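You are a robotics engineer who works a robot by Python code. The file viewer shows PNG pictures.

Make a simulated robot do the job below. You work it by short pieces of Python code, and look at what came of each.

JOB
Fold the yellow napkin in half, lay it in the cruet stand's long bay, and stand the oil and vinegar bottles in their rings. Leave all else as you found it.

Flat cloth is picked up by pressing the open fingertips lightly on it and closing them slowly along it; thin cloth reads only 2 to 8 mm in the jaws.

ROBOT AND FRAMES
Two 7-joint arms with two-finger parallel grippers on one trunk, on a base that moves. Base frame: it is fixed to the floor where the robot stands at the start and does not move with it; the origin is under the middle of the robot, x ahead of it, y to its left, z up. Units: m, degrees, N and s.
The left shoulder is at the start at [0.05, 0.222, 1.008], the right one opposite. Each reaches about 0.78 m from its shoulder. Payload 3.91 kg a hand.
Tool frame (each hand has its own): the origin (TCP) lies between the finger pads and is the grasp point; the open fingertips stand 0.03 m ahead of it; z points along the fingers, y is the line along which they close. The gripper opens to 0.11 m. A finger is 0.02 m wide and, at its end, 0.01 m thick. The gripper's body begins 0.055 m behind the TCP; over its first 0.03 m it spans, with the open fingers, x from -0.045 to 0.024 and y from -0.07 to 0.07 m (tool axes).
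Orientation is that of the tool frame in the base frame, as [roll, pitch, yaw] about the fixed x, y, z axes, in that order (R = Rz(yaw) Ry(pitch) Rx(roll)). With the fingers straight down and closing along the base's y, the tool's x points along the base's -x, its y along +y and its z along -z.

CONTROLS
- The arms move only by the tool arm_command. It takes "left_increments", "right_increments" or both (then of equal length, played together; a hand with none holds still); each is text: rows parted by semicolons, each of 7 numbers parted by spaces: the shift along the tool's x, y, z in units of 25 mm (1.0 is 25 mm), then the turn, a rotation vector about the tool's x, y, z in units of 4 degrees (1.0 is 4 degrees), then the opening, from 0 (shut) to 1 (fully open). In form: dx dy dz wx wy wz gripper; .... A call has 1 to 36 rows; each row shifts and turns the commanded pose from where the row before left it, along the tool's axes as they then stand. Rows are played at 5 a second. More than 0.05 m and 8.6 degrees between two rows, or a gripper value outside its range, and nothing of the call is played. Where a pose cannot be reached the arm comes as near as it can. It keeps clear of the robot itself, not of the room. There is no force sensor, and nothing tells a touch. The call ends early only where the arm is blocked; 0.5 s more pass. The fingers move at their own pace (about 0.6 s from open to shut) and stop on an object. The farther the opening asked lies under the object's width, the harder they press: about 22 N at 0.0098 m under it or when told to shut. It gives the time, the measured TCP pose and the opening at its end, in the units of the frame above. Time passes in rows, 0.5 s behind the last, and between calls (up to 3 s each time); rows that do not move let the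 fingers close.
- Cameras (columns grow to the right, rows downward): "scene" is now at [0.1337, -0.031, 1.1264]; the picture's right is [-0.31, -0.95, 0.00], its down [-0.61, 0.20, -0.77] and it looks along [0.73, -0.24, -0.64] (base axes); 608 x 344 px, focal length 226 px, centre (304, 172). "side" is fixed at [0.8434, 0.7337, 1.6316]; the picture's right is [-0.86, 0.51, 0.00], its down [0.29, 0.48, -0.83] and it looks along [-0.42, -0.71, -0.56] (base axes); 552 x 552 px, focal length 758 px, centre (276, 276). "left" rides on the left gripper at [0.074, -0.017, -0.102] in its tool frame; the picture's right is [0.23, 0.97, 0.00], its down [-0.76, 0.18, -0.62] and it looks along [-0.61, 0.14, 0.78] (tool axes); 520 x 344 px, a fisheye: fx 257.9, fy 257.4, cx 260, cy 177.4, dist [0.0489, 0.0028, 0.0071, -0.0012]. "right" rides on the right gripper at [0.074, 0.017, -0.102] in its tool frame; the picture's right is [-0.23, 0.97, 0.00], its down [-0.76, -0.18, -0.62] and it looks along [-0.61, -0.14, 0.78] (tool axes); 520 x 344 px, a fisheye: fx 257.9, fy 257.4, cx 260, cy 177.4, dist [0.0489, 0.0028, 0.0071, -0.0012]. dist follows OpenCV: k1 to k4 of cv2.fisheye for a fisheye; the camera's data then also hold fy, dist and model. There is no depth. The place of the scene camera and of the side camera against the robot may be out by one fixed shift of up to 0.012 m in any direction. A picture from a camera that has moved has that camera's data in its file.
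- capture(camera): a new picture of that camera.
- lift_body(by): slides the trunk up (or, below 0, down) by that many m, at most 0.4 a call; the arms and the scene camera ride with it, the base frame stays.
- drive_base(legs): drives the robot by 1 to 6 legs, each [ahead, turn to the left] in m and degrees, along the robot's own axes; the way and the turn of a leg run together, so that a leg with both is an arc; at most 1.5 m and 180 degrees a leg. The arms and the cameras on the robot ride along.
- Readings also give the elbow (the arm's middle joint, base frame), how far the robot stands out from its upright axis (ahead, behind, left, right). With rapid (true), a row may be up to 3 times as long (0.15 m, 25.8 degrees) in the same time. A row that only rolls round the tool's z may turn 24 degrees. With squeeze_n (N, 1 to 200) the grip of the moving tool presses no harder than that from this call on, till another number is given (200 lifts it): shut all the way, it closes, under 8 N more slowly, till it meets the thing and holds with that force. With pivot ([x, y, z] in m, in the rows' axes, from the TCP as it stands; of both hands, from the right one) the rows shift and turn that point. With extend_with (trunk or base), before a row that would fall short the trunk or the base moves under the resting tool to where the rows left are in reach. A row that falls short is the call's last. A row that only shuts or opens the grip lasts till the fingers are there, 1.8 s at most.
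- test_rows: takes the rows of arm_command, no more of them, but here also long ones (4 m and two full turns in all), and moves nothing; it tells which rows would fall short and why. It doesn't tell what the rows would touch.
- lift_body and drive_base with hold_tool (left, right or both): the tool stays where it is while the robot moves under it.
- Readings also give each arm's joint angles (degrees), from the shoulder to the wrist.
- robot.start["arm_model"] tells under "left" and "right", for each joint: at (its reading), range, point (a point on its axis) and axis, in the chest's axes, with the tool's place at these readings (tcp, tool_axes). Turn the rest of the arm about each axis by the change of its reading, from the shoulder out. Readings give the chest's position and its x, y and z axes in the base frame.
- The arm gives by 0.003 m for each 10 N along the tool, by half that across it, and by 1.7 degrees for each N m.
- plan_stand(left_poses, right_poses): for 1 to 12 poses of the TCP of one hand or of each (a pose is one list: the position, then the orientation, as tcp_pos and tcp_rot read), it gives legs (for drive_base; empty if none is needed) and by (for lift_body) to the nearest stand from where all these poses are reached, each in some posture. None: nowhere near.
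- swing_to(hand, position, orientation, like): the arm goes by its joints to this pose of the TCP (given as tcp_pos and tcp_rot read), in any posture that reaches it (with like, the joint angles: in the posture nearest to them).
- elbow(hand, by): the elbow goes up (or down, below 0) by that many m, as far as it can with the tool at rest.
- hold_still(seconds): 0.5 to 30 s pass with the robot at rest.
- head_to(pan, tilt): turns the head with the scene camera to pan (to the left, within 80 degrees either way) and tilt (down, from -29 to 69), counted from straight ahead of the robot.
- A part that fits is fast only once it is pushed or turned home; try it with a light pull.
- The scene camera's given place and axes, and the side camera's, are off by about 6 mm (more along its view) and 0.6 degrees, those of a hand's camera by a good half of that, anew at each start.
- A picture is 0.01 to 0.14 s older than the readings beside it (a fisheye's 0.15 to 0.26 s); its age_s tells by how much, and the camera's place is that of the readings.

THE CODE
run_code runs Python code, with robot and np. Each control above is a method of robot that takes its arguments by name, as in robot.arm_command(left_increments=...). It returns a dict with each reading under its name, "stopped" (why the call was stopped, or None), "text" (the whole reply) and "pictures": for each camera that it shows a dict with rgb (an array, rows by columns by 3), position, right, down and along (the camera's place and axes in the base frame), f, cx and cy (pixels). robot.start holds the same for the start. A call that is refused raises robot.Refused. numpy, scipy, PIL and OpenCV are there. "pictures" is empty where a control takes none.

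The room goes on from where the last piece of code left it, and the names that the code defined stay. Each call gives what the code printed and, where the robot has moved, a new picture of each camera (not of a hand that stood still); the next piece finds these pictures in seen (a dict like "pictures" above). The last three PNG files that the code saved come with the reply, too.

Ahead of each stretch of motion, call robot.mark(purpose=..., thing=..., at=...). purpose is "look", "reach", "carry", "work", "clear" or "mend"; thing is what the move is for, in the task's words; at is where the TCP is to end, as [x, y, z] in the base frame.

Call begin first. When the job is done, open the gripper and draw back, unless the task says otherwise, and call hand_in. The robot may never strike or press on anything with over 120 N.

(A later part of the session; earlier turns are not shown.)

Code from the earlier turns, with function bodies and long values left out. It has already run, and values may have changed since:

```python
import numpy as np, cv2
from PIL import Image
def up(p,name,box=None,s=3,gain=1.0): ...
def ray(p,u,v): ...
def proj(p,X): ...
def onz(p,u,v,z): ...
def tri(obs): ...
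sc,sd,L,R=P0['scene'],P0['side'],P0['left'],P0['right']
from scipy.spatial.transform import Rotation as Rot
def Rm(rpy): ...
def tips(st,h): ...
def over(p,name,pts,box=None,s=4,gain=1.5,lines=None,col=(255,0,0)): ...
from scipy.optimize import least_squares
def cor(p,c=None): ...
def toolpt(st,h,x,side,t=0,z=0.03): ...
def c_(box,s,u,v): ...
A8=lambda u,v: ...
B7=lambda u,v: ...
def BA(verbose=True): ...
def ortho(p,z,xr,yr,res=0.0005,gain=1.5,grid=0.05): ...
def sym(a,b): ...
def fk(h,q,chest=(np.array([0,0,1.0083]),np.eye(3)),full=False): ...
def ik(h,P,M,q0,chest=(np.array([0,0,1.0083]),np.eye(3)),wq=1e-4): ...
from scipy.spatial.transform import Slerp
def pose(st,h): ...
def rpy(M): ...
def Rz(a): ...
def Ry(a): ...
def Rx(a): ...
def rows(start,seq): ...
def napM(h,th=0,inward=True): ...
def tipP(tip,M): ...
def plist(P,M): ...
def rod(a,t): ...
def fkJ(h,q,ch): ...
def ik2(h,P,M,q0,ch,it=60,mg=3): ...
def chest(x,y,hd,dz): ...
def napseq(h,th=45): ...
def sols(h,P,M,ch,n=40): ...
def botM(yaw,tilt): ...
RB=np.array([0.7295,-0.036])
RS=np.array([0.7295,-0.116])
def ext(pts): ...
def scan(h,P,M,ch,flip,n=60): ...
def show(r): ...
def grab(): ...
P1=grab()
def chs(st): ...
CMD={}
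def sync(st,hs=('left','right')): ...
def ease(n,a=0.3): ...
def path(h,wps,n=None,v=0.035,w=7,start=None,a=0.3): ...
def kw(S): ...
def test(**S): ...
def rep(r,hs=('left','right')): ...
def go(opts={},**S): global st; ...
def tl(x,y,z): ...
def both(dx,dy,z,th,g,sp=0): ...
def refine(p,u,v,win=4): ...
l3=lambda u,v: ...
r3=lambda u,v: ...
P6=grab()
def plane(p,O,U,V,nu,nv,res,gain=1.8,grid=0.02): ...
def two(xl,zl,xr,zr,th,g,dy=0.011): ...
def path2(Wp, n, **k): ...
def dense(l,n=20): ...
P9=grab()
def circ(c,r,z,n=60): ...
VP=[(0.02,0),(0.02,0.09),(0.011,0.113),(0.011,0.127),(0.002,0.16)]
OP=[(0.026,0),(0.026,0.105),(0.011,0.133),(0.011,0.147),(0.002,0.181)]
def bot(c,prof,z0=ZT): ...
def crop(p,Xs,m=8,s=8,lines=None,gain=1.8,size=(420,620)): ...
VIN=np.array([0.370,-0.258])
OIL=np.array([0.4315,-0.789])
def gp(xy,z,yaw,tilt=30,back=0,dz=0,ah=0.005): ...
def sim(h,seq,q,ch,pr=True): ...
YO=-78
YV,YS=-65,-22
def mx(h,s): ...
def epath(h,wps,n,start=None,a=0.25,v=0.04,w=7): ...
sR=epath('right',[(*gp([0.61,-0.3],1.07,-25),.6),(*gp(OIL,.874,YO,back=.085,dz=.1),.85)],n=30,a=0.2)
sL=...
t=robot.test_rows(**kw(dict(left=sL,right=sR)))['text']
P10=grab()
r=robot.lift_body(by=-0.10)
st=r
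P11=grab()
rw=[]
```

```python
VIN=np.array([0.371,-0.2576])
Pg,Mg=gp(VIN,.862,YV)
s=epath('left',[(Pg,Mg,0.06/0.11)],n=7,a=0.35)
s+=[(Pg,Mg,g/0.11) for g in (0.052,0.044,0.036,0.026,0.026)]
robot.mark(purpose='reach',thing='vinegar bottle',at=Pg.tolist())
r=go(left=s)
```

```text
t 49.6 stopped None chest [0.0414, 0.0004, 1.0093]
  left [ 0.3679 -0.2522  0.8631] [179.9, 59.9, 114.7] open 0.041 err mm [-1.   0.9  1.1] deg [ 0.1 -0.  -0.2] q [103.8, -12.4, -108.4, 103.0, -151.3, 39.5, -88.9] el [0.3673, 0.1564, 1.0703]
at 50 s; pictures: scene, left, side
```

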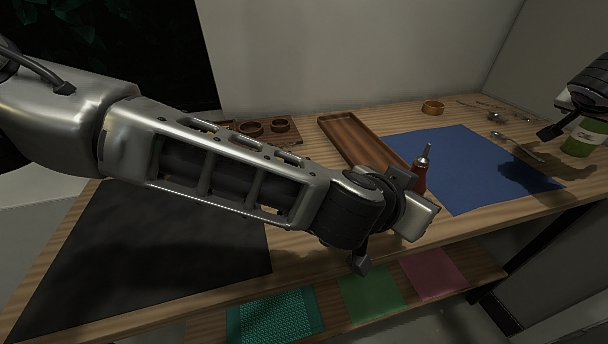

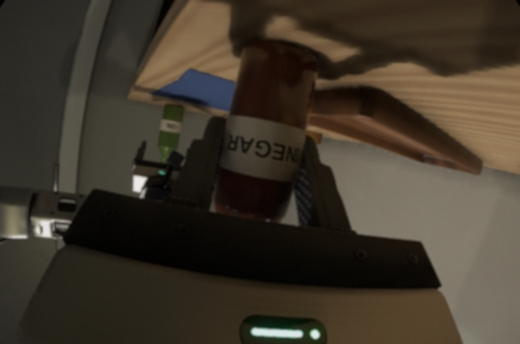

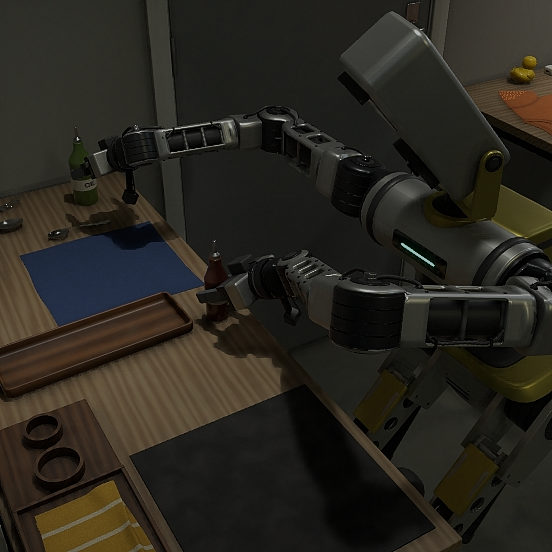

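```python
P12=grab();st12=st
from scipy.ndimage import map_coordinates, gaussian_filter
def gray(p): return (255*(p['rgb'].astype(float).mean(2)/255)**(1/1.8))
def samp(p,g,Xs):
    q=proj(p,Xs)-.5;return map_coordinates(g,[q[:,1],q[:,0]],order=3,mode='nearest')
def ringedges(p,c,ri,z,t=0.005):
    # inner top edge on the far side (dark wall inside), outer top edge on the near side (dark wall outside)
    g=gray(p);a0=np.arctan2(*(c-p['position'][:2])[::-1]);out=[]
    for kind,ac,r0,sg in (('in',a0,ri,1),('out',a0+np.pi,ri+t,-1)):
        for a in ac+np.radians(np.linspace(-65,65,27)):
            rr=r0+np.linspace(-.004,.004,81);Xs=np.stack([c[0]+rr*np.cos(a),c[1]+rr*np.sin(a),np.full(81,z)],1)
            q=proj(p,Xs)
            if q.min()<2 or q[:,0].max()>g.shape[1]-2 or q[:,1].max()>g.shape[0]-2: continue
            d=np.gradient(gaussian_filter(samp(p,g,Xs),3))*sg;i=np.argmax(d)
            if 5<i<75: out.append((kind,*q[i],d[i]))
    return out
def fitring(p,c,ri,z,t=0.005):
    for _ in range(3):
        E=ringedges(p,c,ri,z,t)
        if len(E)<10: return None
        Xe=np.array([onz(p,u,v,z)[:2] for k,u,v,_ in E]);ko=np.array([k=='out' for k,*_ in E])
        s=least_squares(lambda x:np.r_[np.linalg.norm(Xe-x[:2],axis=1)-x[2]-ko*x[3],(x[3]-.005)*.3]*1000,[*c,ri,t],loss='soft_l1',f_scale=.3)
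        c,ri,t=s.x[:2],s.x[2],s.x[3]
    return c,ri,t,np.median(np.abs(s.fun)),len(E)
for nm,c,ri in (('big',RB,.028),('small',RS,.022)):
  for z in (0.828,):
    for n,p in (('side0',sd),('side12',P12['side']),('sc1',P1['scene']),('sc12',P12['scene']),('R1',P1['right']),('L1',P1['left']),('R6',P6['right'])):
        print(nm,z,n,fitring(cor(p),c,ri,z))
ims=[ortho(cor(p),0.828,(0.68,0.78),(-0.16,0.01),res=0.0002,grid=0.01,gain=1.8) for p in (sd,P6['right'],P1['scene'],P9['right'])]
Image.fromarray(np.vstack([np.hstack(ims[:2]),np.hstack(ims[2:])])).save('a.png')
```

```text
big 0.828 side0 (array([ 0.7291, -0.0372]), np.float64(0.028390205704032917), np.float64(0.005140391572794781), np.float64(0.11054856539354299), 54)
big 0.828 side12 (array([ 0.7291, -0.0372]), np.float64(0.028374774246370516), np.float64(0.0051541223170832465), np.float64(0.10138640603081853), 54)
big 0.828 sc1 (array([ 0.7279, -0.0352]), np.float64(0.028864909721886645), np.float64(0.0036471692028530165), np.float64(0.41615367333319025), 54)
big 0.828 sc12 (array([ 0.7293, -0.035 ]), np.float64(0.02856015601526962), np.float64(0.004329032132737833), np.float64(0.40483033835715143), 54)
big 0.828 R1 (array([ 0.7275, -0.0363]), np.float64(0.0277885327683255), np.float64(0.005354095660029697), np.float64(0.20941574566089513), 54)
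big 0.828 L1 (array([ 0.7267, -0.034 ]), np.float64(0.02757354484775042), np.float64(0.005004288712980975), np.float64(0.38459165040082965), 54)
big 0.828 R6 (array([ 0.7336, -0.0357]), np.float64(0.028682806679893348), np.float64(0.005187518623604876), np.float64(0.12092836562458201), 54)
small 0.828 side0 (array([ 0.729 , -0.1175]), np.float64(0.02232201970896108), np.float64(0.0052102957138533265), np.float64(0.19808220308963065), 54)
small 0.828 side12 (array([ 0.729 , -0.1175]), np.float64(0.022324522354607156), np.float64(0.005198380078351685), np.float64(0.19355901923792662), 54)
small 0.828 sc1 (array([ 0.728 , -0.1156]), np.float64(0.023078540902732585), np.float64(0.003472939892418461), np.float64(0.5508699413530201), 54)
small 0.828 sc12 (array([ 0.7305, -0.1156]), np.float64(0.02189628743029871), np.float64(0.0053252749027317), np.float64(0.6041423886571883), 54)
small 0.828 R1 (array([ 0.7277, -0.1161]), np.float64(0.021884583134680245), np.float64(0.005216763065267526), np.float64(0.38893121481492576), 54)
small 0.828 L1 (array([ 0.7267, -0.1136]), np.float64(0.021755000168746094), np.float64(0.005155546178597085), np.float64(0.6293487948344223), 54)
small 0.828 R6 (array([ 0.734 , -0.1165]), np.float64(0.02245497715721967), np.float64(0.005315505998041613), np.float64(0.09345994900207817), 33)
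at 50 s; pictures: a.png
```

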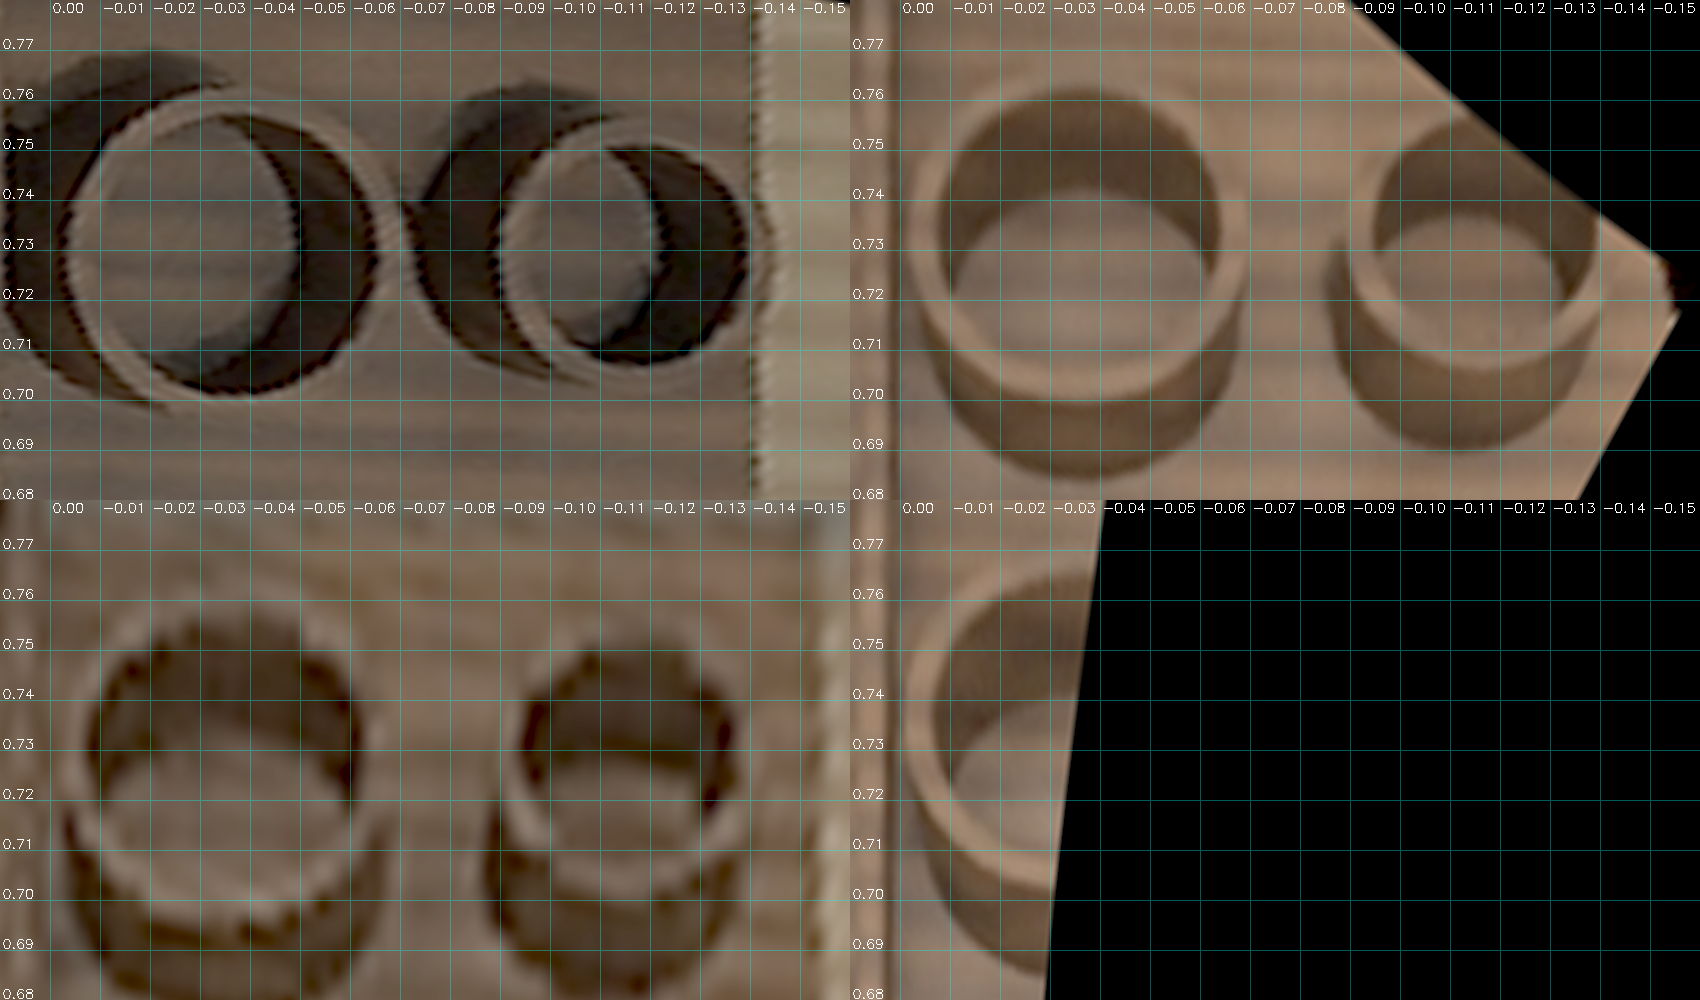

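```python
RS=np.array([0.729,-0.1155]);RB=np.array([0.729,-0.0355])
gv=0.026/0.11
s=epath('left',[(*gp(VIN+[0.006,0.004],.902,YV+1),gv),(*gp([0.55,-0.18],.93,-42),gv),(*gp(RS-[0.02,0.004],.918,YS-1),gv),(*gp(RS,.901,YS),gv)],n=22,a=0.3)
print(mx('left',s));t=robot.test_rows(**kw(dict(left=s)))['text'];print(t)
if t.startswith('every'):
    robot.mark(purpose='carry',thing='vinegar bottle',at=gp(RS,.874,YS)[0].tolist())
    r=go(left=s)
```

```text
(np.float64(0.026), np.float64(3.3))
every row is in reach
t 54.2 stopped None chest [0.0415, 0.0004, 1.0094]
  left [ 0.7233 -0.1121  0.9024] [179.6, 60.0, 157.5] open 0.041 err mm [-1.1  1.5  1.4] deg [ 0.2 -0.1 -0.2] q [100.2, -13.7, -118.3, 42.9, -110.3, 30.0, -120.2] el [0.3715, 0.1496, 1.0492]
at 54 s; pictures: scene, left, side
```

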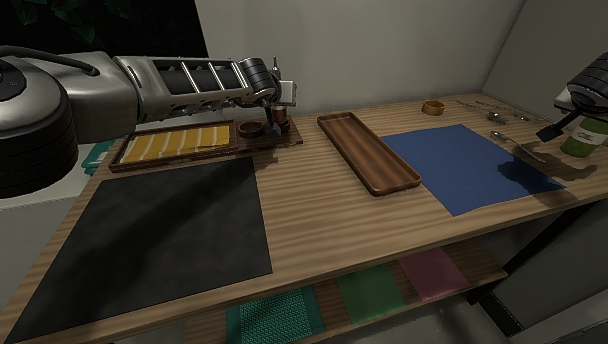

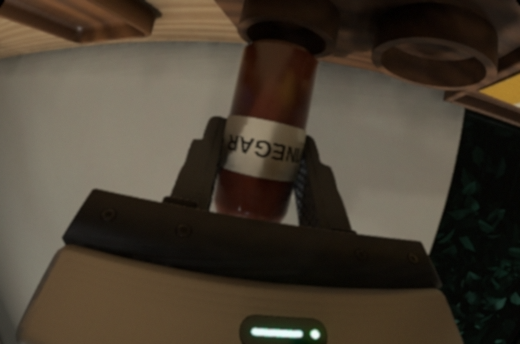

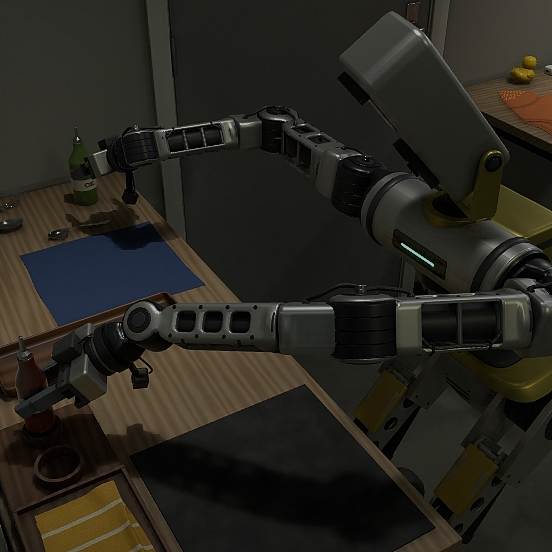

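```python
P13=grab();st13=st
def held(stg,stn,h,c,prof,z0):
    p0,M0=pose(stg,h);p1,M1=pose(stn,h)
    return [p1+(l-p0)@M0@M1.T for l in bot(c,prof,z0)]
VP=[(0.0205,0),(0.0205,0.025),(0.0205,0.084),(0.011,0.11),(0.002,0.159)]
b=held(st12,st,'left',VIN,VP,0.801);print('foot',b[0][:-1].mean(0),'tip',b[-1][:-1].mean(0))
rg=lambda c,ri,z=0.830:[circ(c,ri,z),circ(c,ri+.005,z)]
ln=b+rg(RS,.0222)+rg(RB,.0283)
im1=over(cor(P13['left']),None,None,box=(210,0,520,130),s=5,gain=2.4,lines=ln);im2=over(cor(P13['left']),None,None,box=(210,0,520,130),s=5,gain=2.4)
Image.fromarray(np.vstack([im1,im2])).save('a.png')
im1=over(cor(P13['side']),None,None,box=(0,325,90,495),s=8,gain=2.4,lines=ln);im2=over(cor(P13['side']),None,None,box=(0,325,90,495),s=8,gain=2.4)
Image.fromarray(np.hstack([im1,im2])).save('b.png')
```

```text
foot [ 0.7294 -0.1138  0.8403] tip [ 0.729  -0.1141  0.9993]
at 54 s; pictures: a.png, b.png
```

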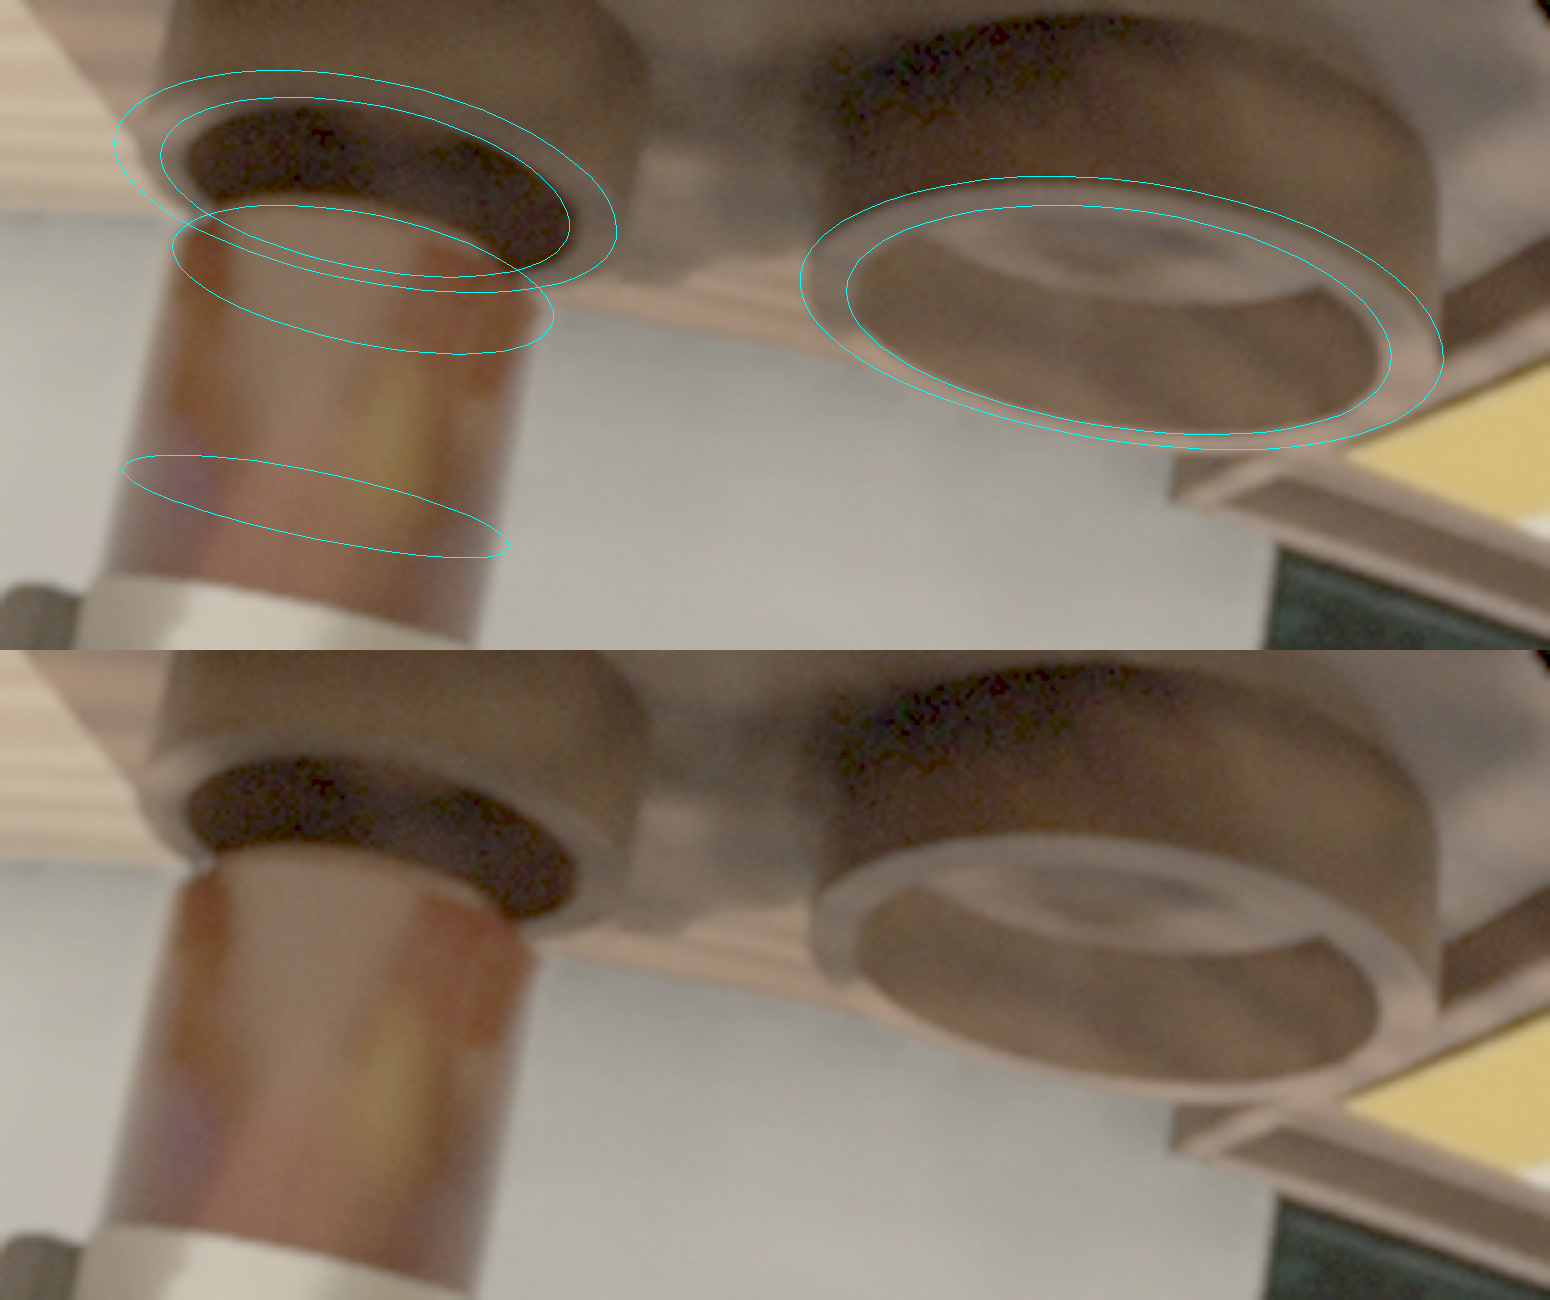

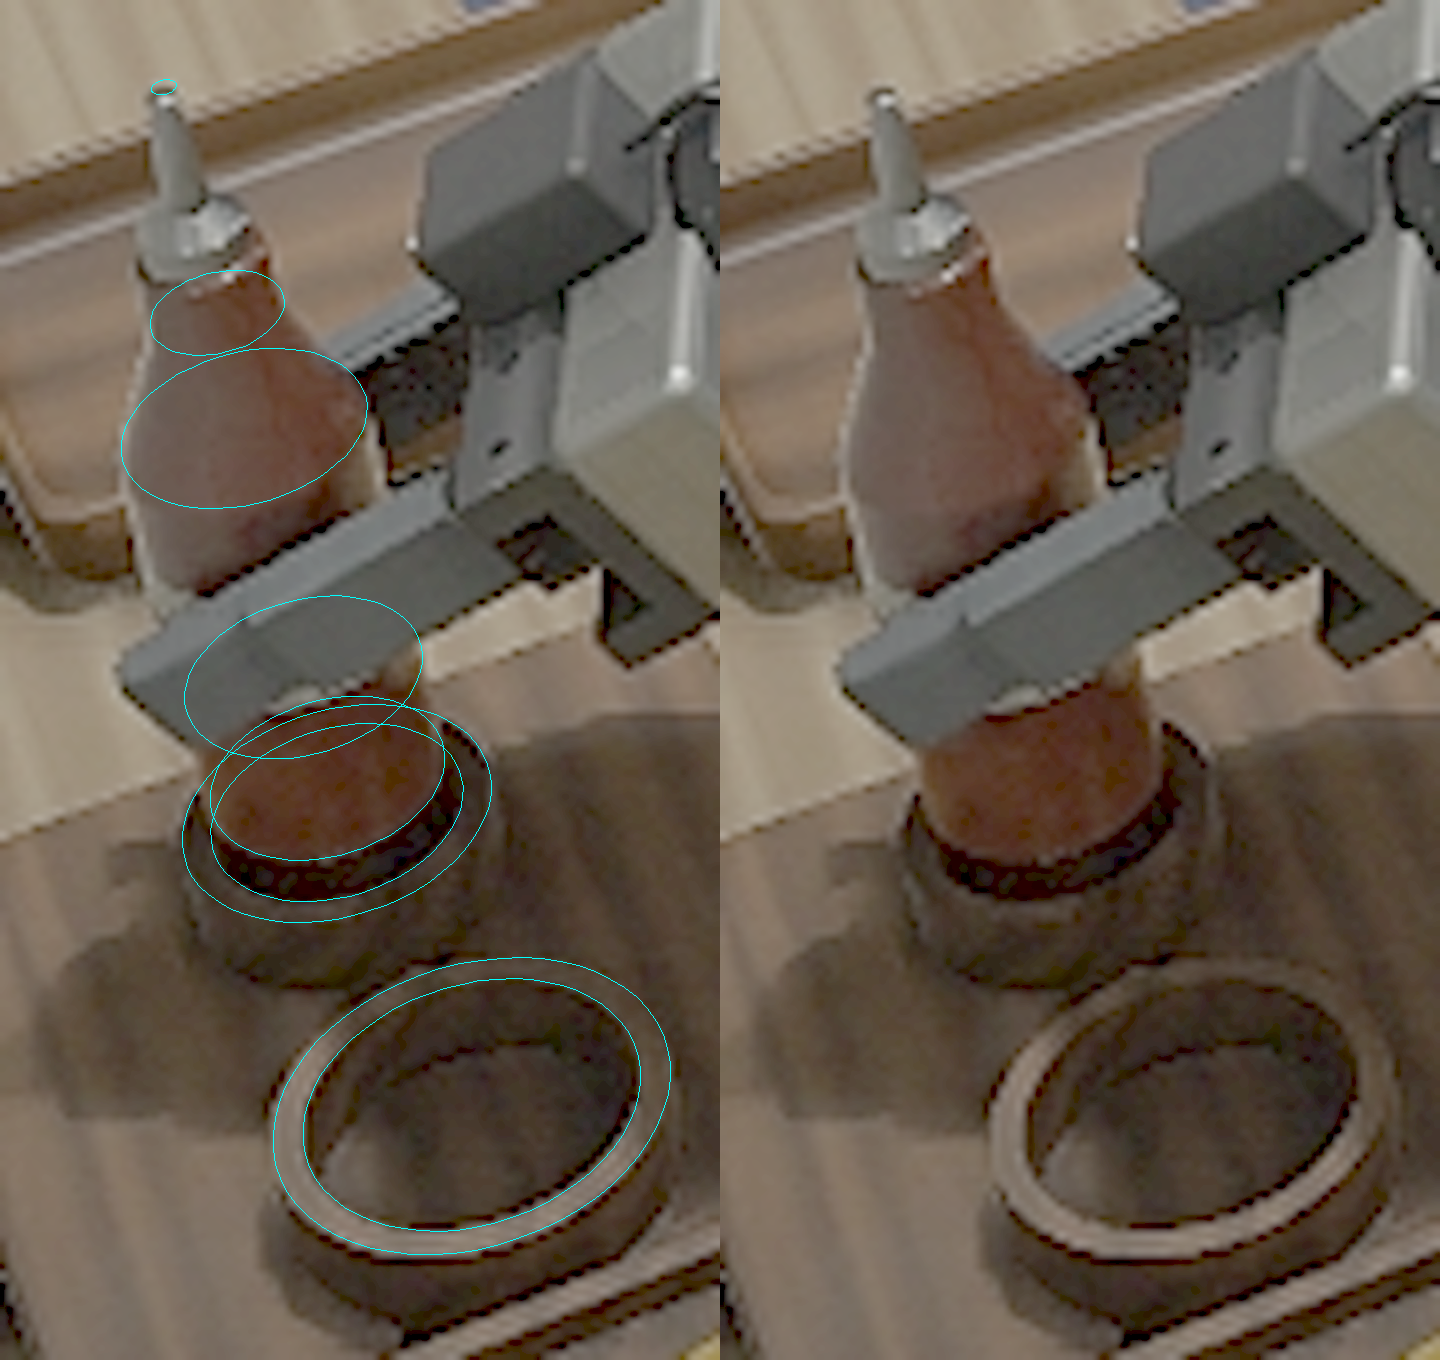

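```python
P,M,g=CMD['left']
robot.mark(purpose='carry',thing='vinegar bottle',at=(P-[0,0,0.028]).tolist())
r=go(left=epath('left',[(P-[0,0,0.016],M,g)],n=4,a=0.2))
e=(pose(r,'left')[0]-CMD['left'][0])[2]
if e<0.003:
    r=go(left=epath('left',[(P-[0,0,0.029],M,g)],n=4,a=0.2))
```

```text
t 55.3 stopped None chest [0.0415, 0.0004, 1.0094]
  left [ 0.7237 -0.1132  0.8858] [179.6, 60.0, 157.6] open 0.041 err mm [-0.7  0.4  0.8] deg [ 0.2 -0.1 -0.1] q [98.4, -14.2, -119.4, 42.1, -112.5, 28.8, -118.2] el [0.3693, 0.1457, 1.0356]
t 56.4 stopped None chest [0.0409, 0.0006, 1.0095]
  left [ 0.7238 -0.1114  0.8776] [179.7, 60.1, 157.7] open 0.041 err mm [-0.6  2.2  5.6] deg [ 0.1 -0.1 -0. ] q [97.6, -14.2, -120.0, 42.1, -114.0, 28.2, -116.7] el [0.3714, 0.1479, 1.0342]
at 56 s; pictures: scene, left, side
```

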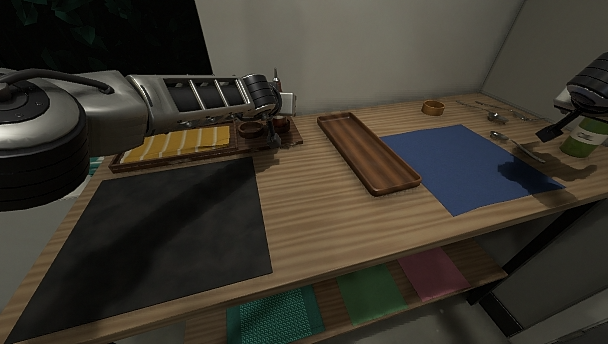

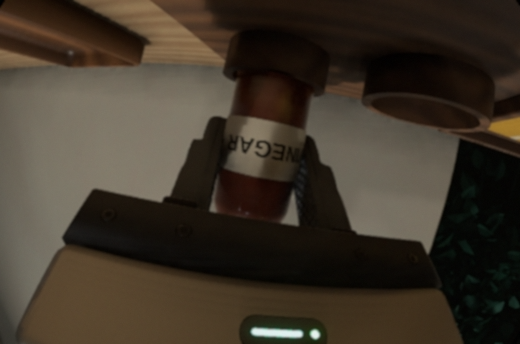

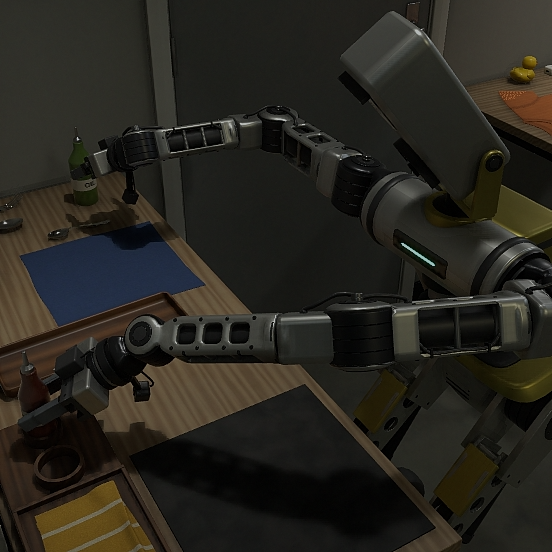

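```python
P14=grab()
P,M,g=CMD['left'];Pr=P+[0,0.001,0.0045];go_=0.068/0.11
sL=[(Pr,M,0.036/0.11),(Pr,M,0.052/0.11),(Pr,M,go_),(Pr,M,go_)]
sL+=epath('left',[(Pr-M[:,2]*0.04,M,go_),(Pr-M[:,2]*0.085,M,go_),(*gp([0.52,0.22],1.0,-10,tilt=38),0.8)],n=16,start=sL[-1],a=0.35)
OIL=np.array([0.432,-0.789]);Pg,Mg=gp(OIL,.875,YO)
sR=epath('right',[(Pg,Mg,0.072/0.11)],n=8,a=0.35)+[(Pg,Mg,x/0.11) for x in (0.064,0.056,0.048,0.038,0.038)]
sR=[CMD['right']]*(len(sL)-len(sR))+sR
print(mx('left',sL));t=robot.test_rows(**kw(dict(left=sL,right=sR)))['text'];print(t)
if t.startswith('every'):
    robot.mark(purpose='clear',thing='vinegar bottle',at=sL[-1][0].tolist())
    r=go(left=sL[:7])
    robot.mark(purpose='reach',thing='oil bottle',at=Pg.tolist()) if False else None
```

```text
(np.float64(0.04), np.float64(2.1))
every row is in reach
t 58.4 stopped None chest [0.0415, 0.0003, 1.0093]
  left [ 0.6949 -0.0994  0.895 ] [179.7, 60.1, 157.7] open 0.0681 err mm [-1.1  1.8  0.8] deg [ 0.1 -0.1 -0. ] q [104.4, -7.8, -120.1, 58.9, -122.7, 32.5, -103.2] el [0.3701, 0.1769, 1.0705]
at 58 s; pictures: scene, left, side
```

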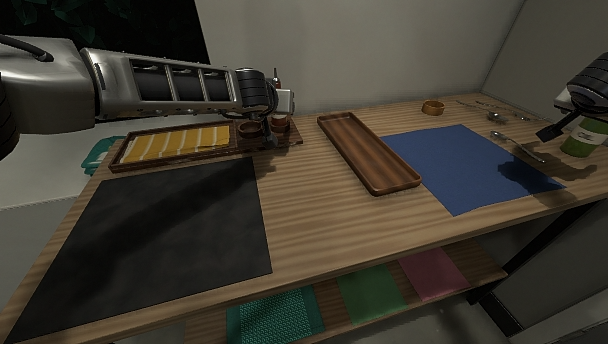

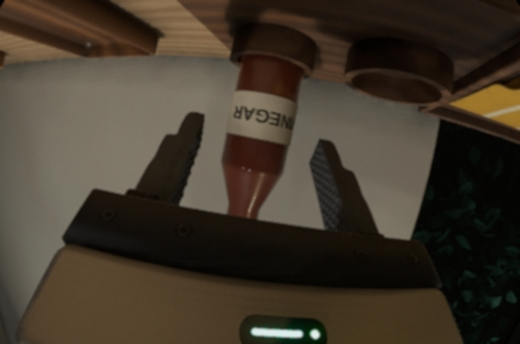

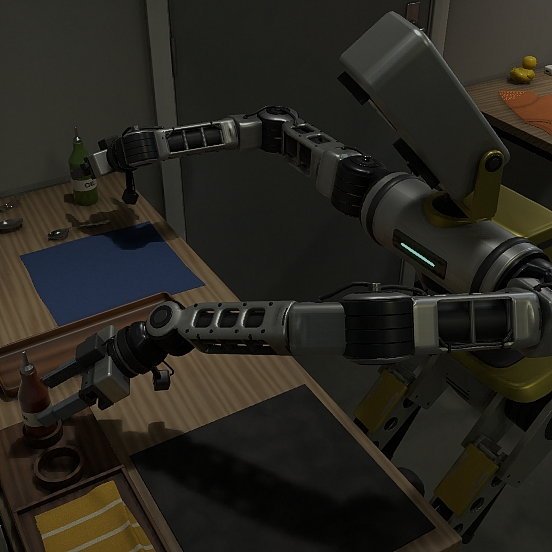

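```python
robot.mark(purpose='reach',thing='oil bottle',at=Pg.tolist())
r=go(left=sL[7:],right=sR[7:])
```

```text
t 61.6 stopped None chest [0.0414, 0.0005, 1.0095]
  left [0.515  0.224  1.0004] [-179.8, 52.0, 170.0] open 0.0882 err mm [-0.1  3.1  0.4] deg [-0.1  0.  -0.2] q [138.7, 59.6, -122.2, 125.3, -109.0, 54.0, -118.2] el [0.1899, 0.4749, 1.1246]
  right [ 0.4292 -0.7861  0.8755] [-179.4, 60.1, 102.6] open 0.0531 err mm [-1.8 -2.   0.5] deg [-0.2  0.3  0.1] q [94.7, 90.6, -102.2, 70.1, 33.1, -60.6, 80.3] el [0.1298, -0.5148, 1.0071]
at 62 s; pictures: scene, right, left, side
```

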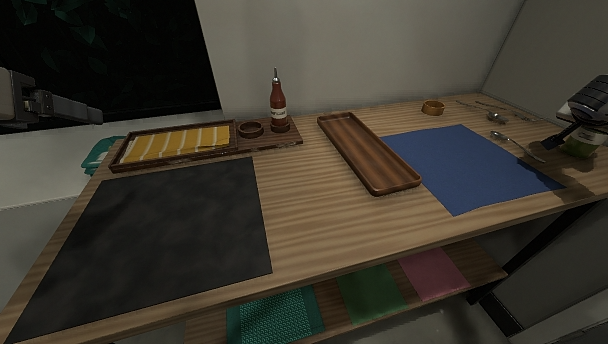

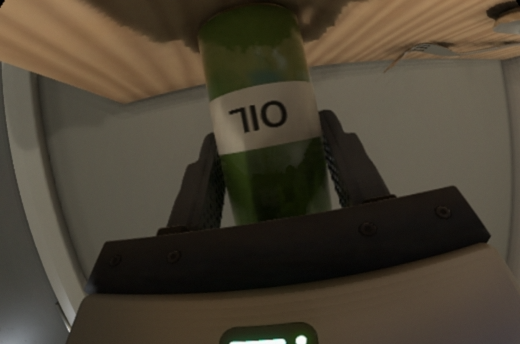

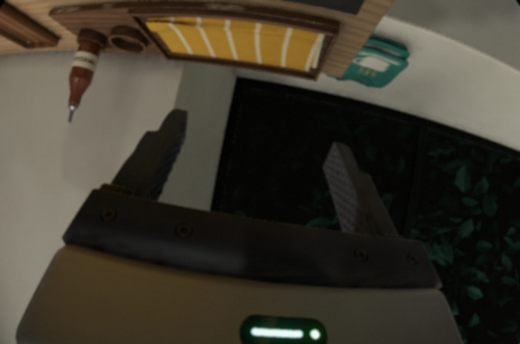

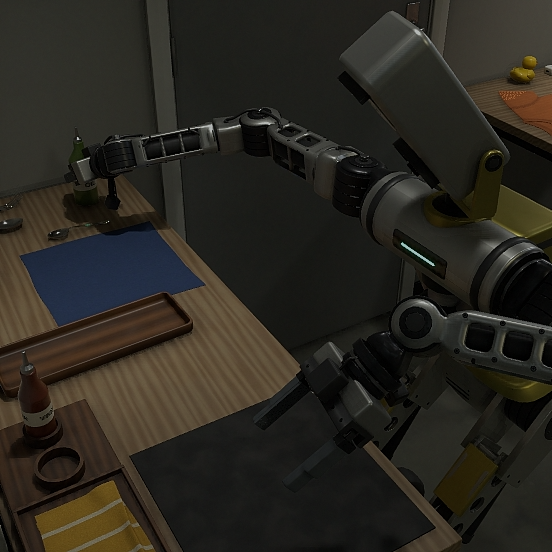

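```python
P15=grab();st15=st
OP=[(0.0265,0),(0.0265,0.025),(0.0265,0.103),(0.011,0.13),(0.002,0.179)]
pg,Mm=pose(st,'right');dirg=Mm[:2,2]/np.linalg.norm(Mm[:2,2]);OILc=pg[:2]+dirg*0.0034
over(cor(P15['right']),'a.png',None,box=(160,0,380,240),s=4,gain=2,lines=bot(OILc,OP,0.801))
gv=0.038/0.11;YB=0
s=epath('right',[(*gp(OIL+[0.0,0.008],.912,YO+1),gv),(*gp([0.51,-0.58],.945,-58),gv),(*gp([0.585,-0.28],.95,-24),gv),(*gp([0.62,-0.085],.94,-4),gv),(*gp([0.68,-0.038],.928,YB),gv),(*gp(RB,.914,YB,ah=0.004),gv)],n=33,a=0.22)
print(mx('right',s));t=robot.test_rows(**kw(dict(right=s)))['text'];print(t)
print('min dist to vinegar axis',min(np.linalg.norm(x[0][:2]-RS) for x in s))
sim('right',s,st['right_joint angles'],chs(st))
if t.startswith('every'):
    robot.mark(purpose='carry',thing='oil bottle',at=gp(RB,.89,YB)[0].tolist())
    r=go(right=s)
```

```text
(np.float64(0.033), np.float64(3.9))
every row is in reach
min dist to vinegar axis 0.08009993757800316
    2 [ 0.43 -0.78  0.9 ] [  97   91 -100   72   33  -63   77] 0.0 el [ 0.13 -0.52  1.01] wr [ 0.4  -0.62  0.99]
    5 [ 0.45 -0.73  0.93] [100  94 -96  85  32 -71  74] 0.0 el [ 0.11 -0.52  1.01] wr [ 0.4  -0.57  1.03]
    8 [ 0.49 -0.63  0.94] [101  91 -95  99  33 -79  77] 0.0 el [ 0.13 -0.52  1.01] wr [ 0.41 -0.49  1.04]
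    11 [ 0.52 -0.54  0.95] [101  86 -95 109  33 -84  81] 0.0 el [ 0.15 -0.51  1.02] wr [ 0.42 -0.41  1.04]
    14 [ 0.54 -0.44  0.95] [101  78 -95 116  35 -87  84] 0.0 el [ 0.19 -0.5   1.02] wr [ 0.42 -0.33  1.04]
    17 [ 0.57 -0.34  0.95] [100  67 -95 120  36 -88  86] 0.0 el [ 0.24 -0.48  1.03] wr [ 0.43 -0.26  1.04]
    20 [ 0.59 -0.25  0.95] [100  55 -94 118  37 -87  88] 0.0 el [ 0.3  -0.44  1.04] wr [ 0.43 -0.19  1.04]
    23 [ 0.6  -0.15  0.95] [ 98  41 -94 114  37 -85  88] 0.0 el [ 0.34 -0.39  1.04] wr [ 0.44 -0.12  1.04]
    26 [ 0.64 -0.06  0.94] [ 96  27 -94 100  36 -77  85] 0.0 el [ 0.38 -0.33  1.04] wr [ 0.47 -0.05  1.03]
    29 [ 0.7  -0.04  0.92] [ 94  19 -95  79  36 -65  78] 0.0 el [ 0.39 -0.28  1.03] wr [ 0.54 -0.04  1.02]
    32 [ 0.72 -0.04  0.91] [ 93  16 -95  73  36 -62  76] 0.0 el [ 0.39 -0.27  1.02] wr [ 0.56 -0.04  1.01]
t 68.5 stopped None chest [0.0434, 0.0008, 1.0066]
  right [ 0.7243 -0.0366  0.9137] [-179.9, 59.8, -179.7] open 0.0531 err mm [-0.7 -1.1 -0.3] deg [-0.1  0.2  0.2] q [94.1, 16.7, -95.9, 73.7, 37.8, -61.7, 76.3] el [0.3952, -0.2741, 1.0245]
at 69 s; pictures: scene, right, side, a.png
```

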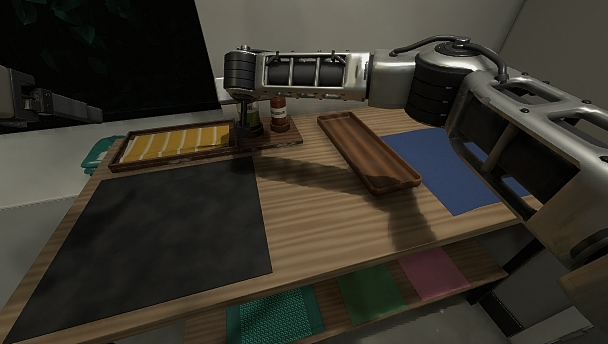

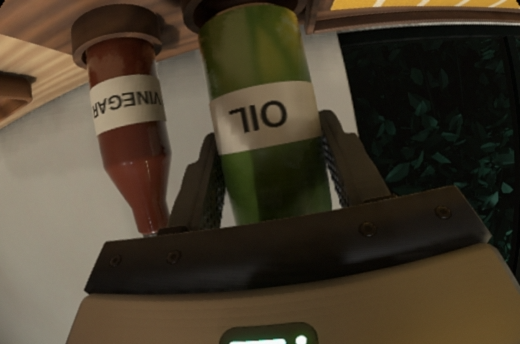

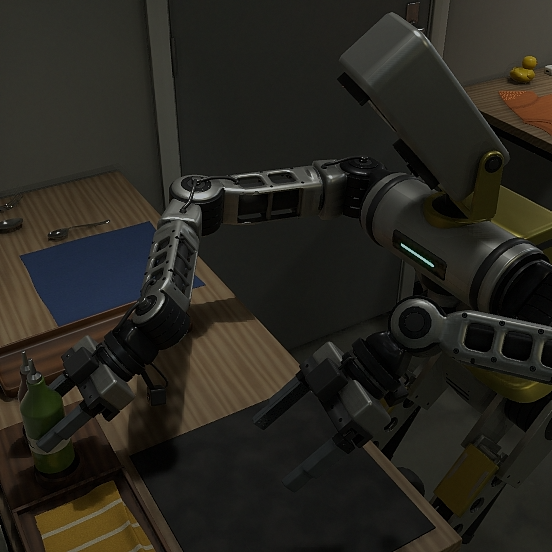

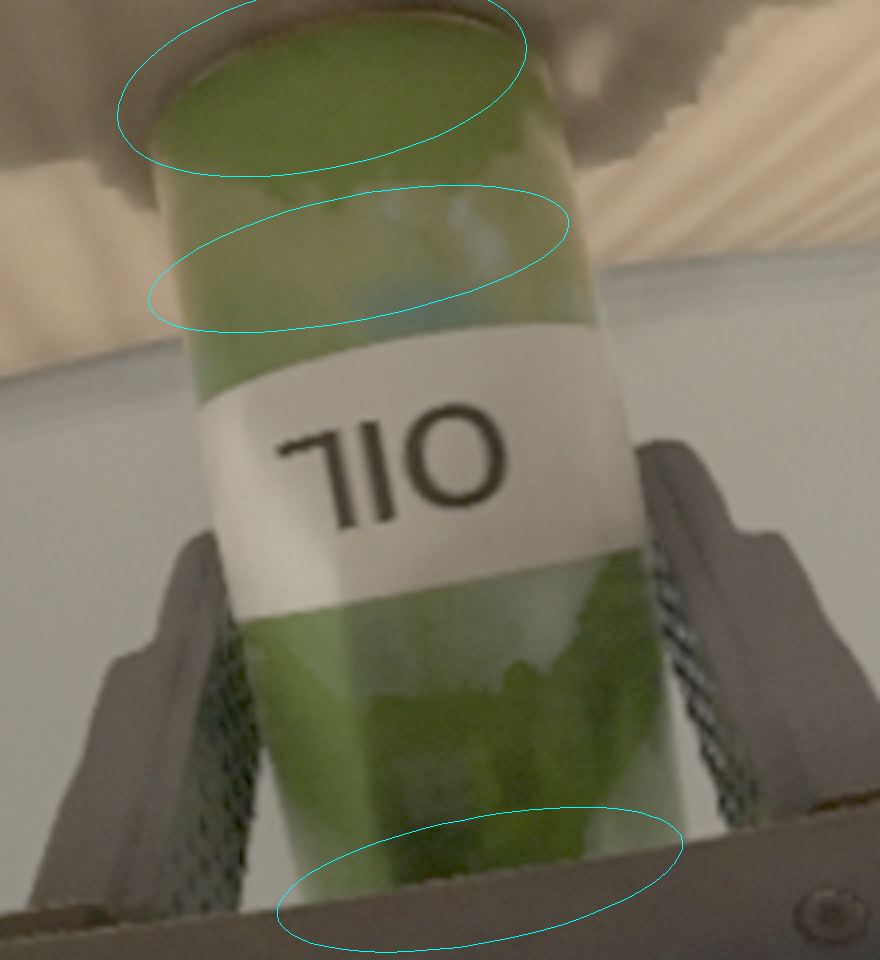

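```python
P16=grab();st16=st
b=held(st15,st,'right',OILc,OP,0.801);print('foot',b[0][:-1].mean(0),'tip',b[-1][:-1].mean(0))
ln=b+rg(RS,.0222)+rg(RB,.0283)
im1=over(cor(P16['right']),None,None,box=(50,0,360,130),s=5,gain=2.4,lines=ln);im2=over(cor(P16['right']),None,None,box=(50,0,360,130),s=5,gain=2.4)
Image.fromarray(np.vstack([im1,im2])).save('a.png')
im1=over(cor(P16['side']),None,None,box=(0,340,95,505),s=8,gain=2.4,lines=ln);im2=over(cor(P16['side']),None,None,box=(0,340,95,505),s=8,gain=2.4)
Image.fromarray(np.hstack([im1,im2])).save('b.png')
im1=over(cor(P16['scene']),None,None,box=(220,95,300,150),s=10,gain=2.4,lines=ln);im2=over(cor(P16['scene']),None,None,box=(220,95,300,150),s=10,gain=2.4)
Image.fromarray(np.hstack([im1,im2])).save('c.png')
```

```text
foot [ 0.7273 -0.0363  0.8392] tip [ 0.7283 -0.037   1.0182]
at 69 s; pictures: a.png, b.png, c.png
```

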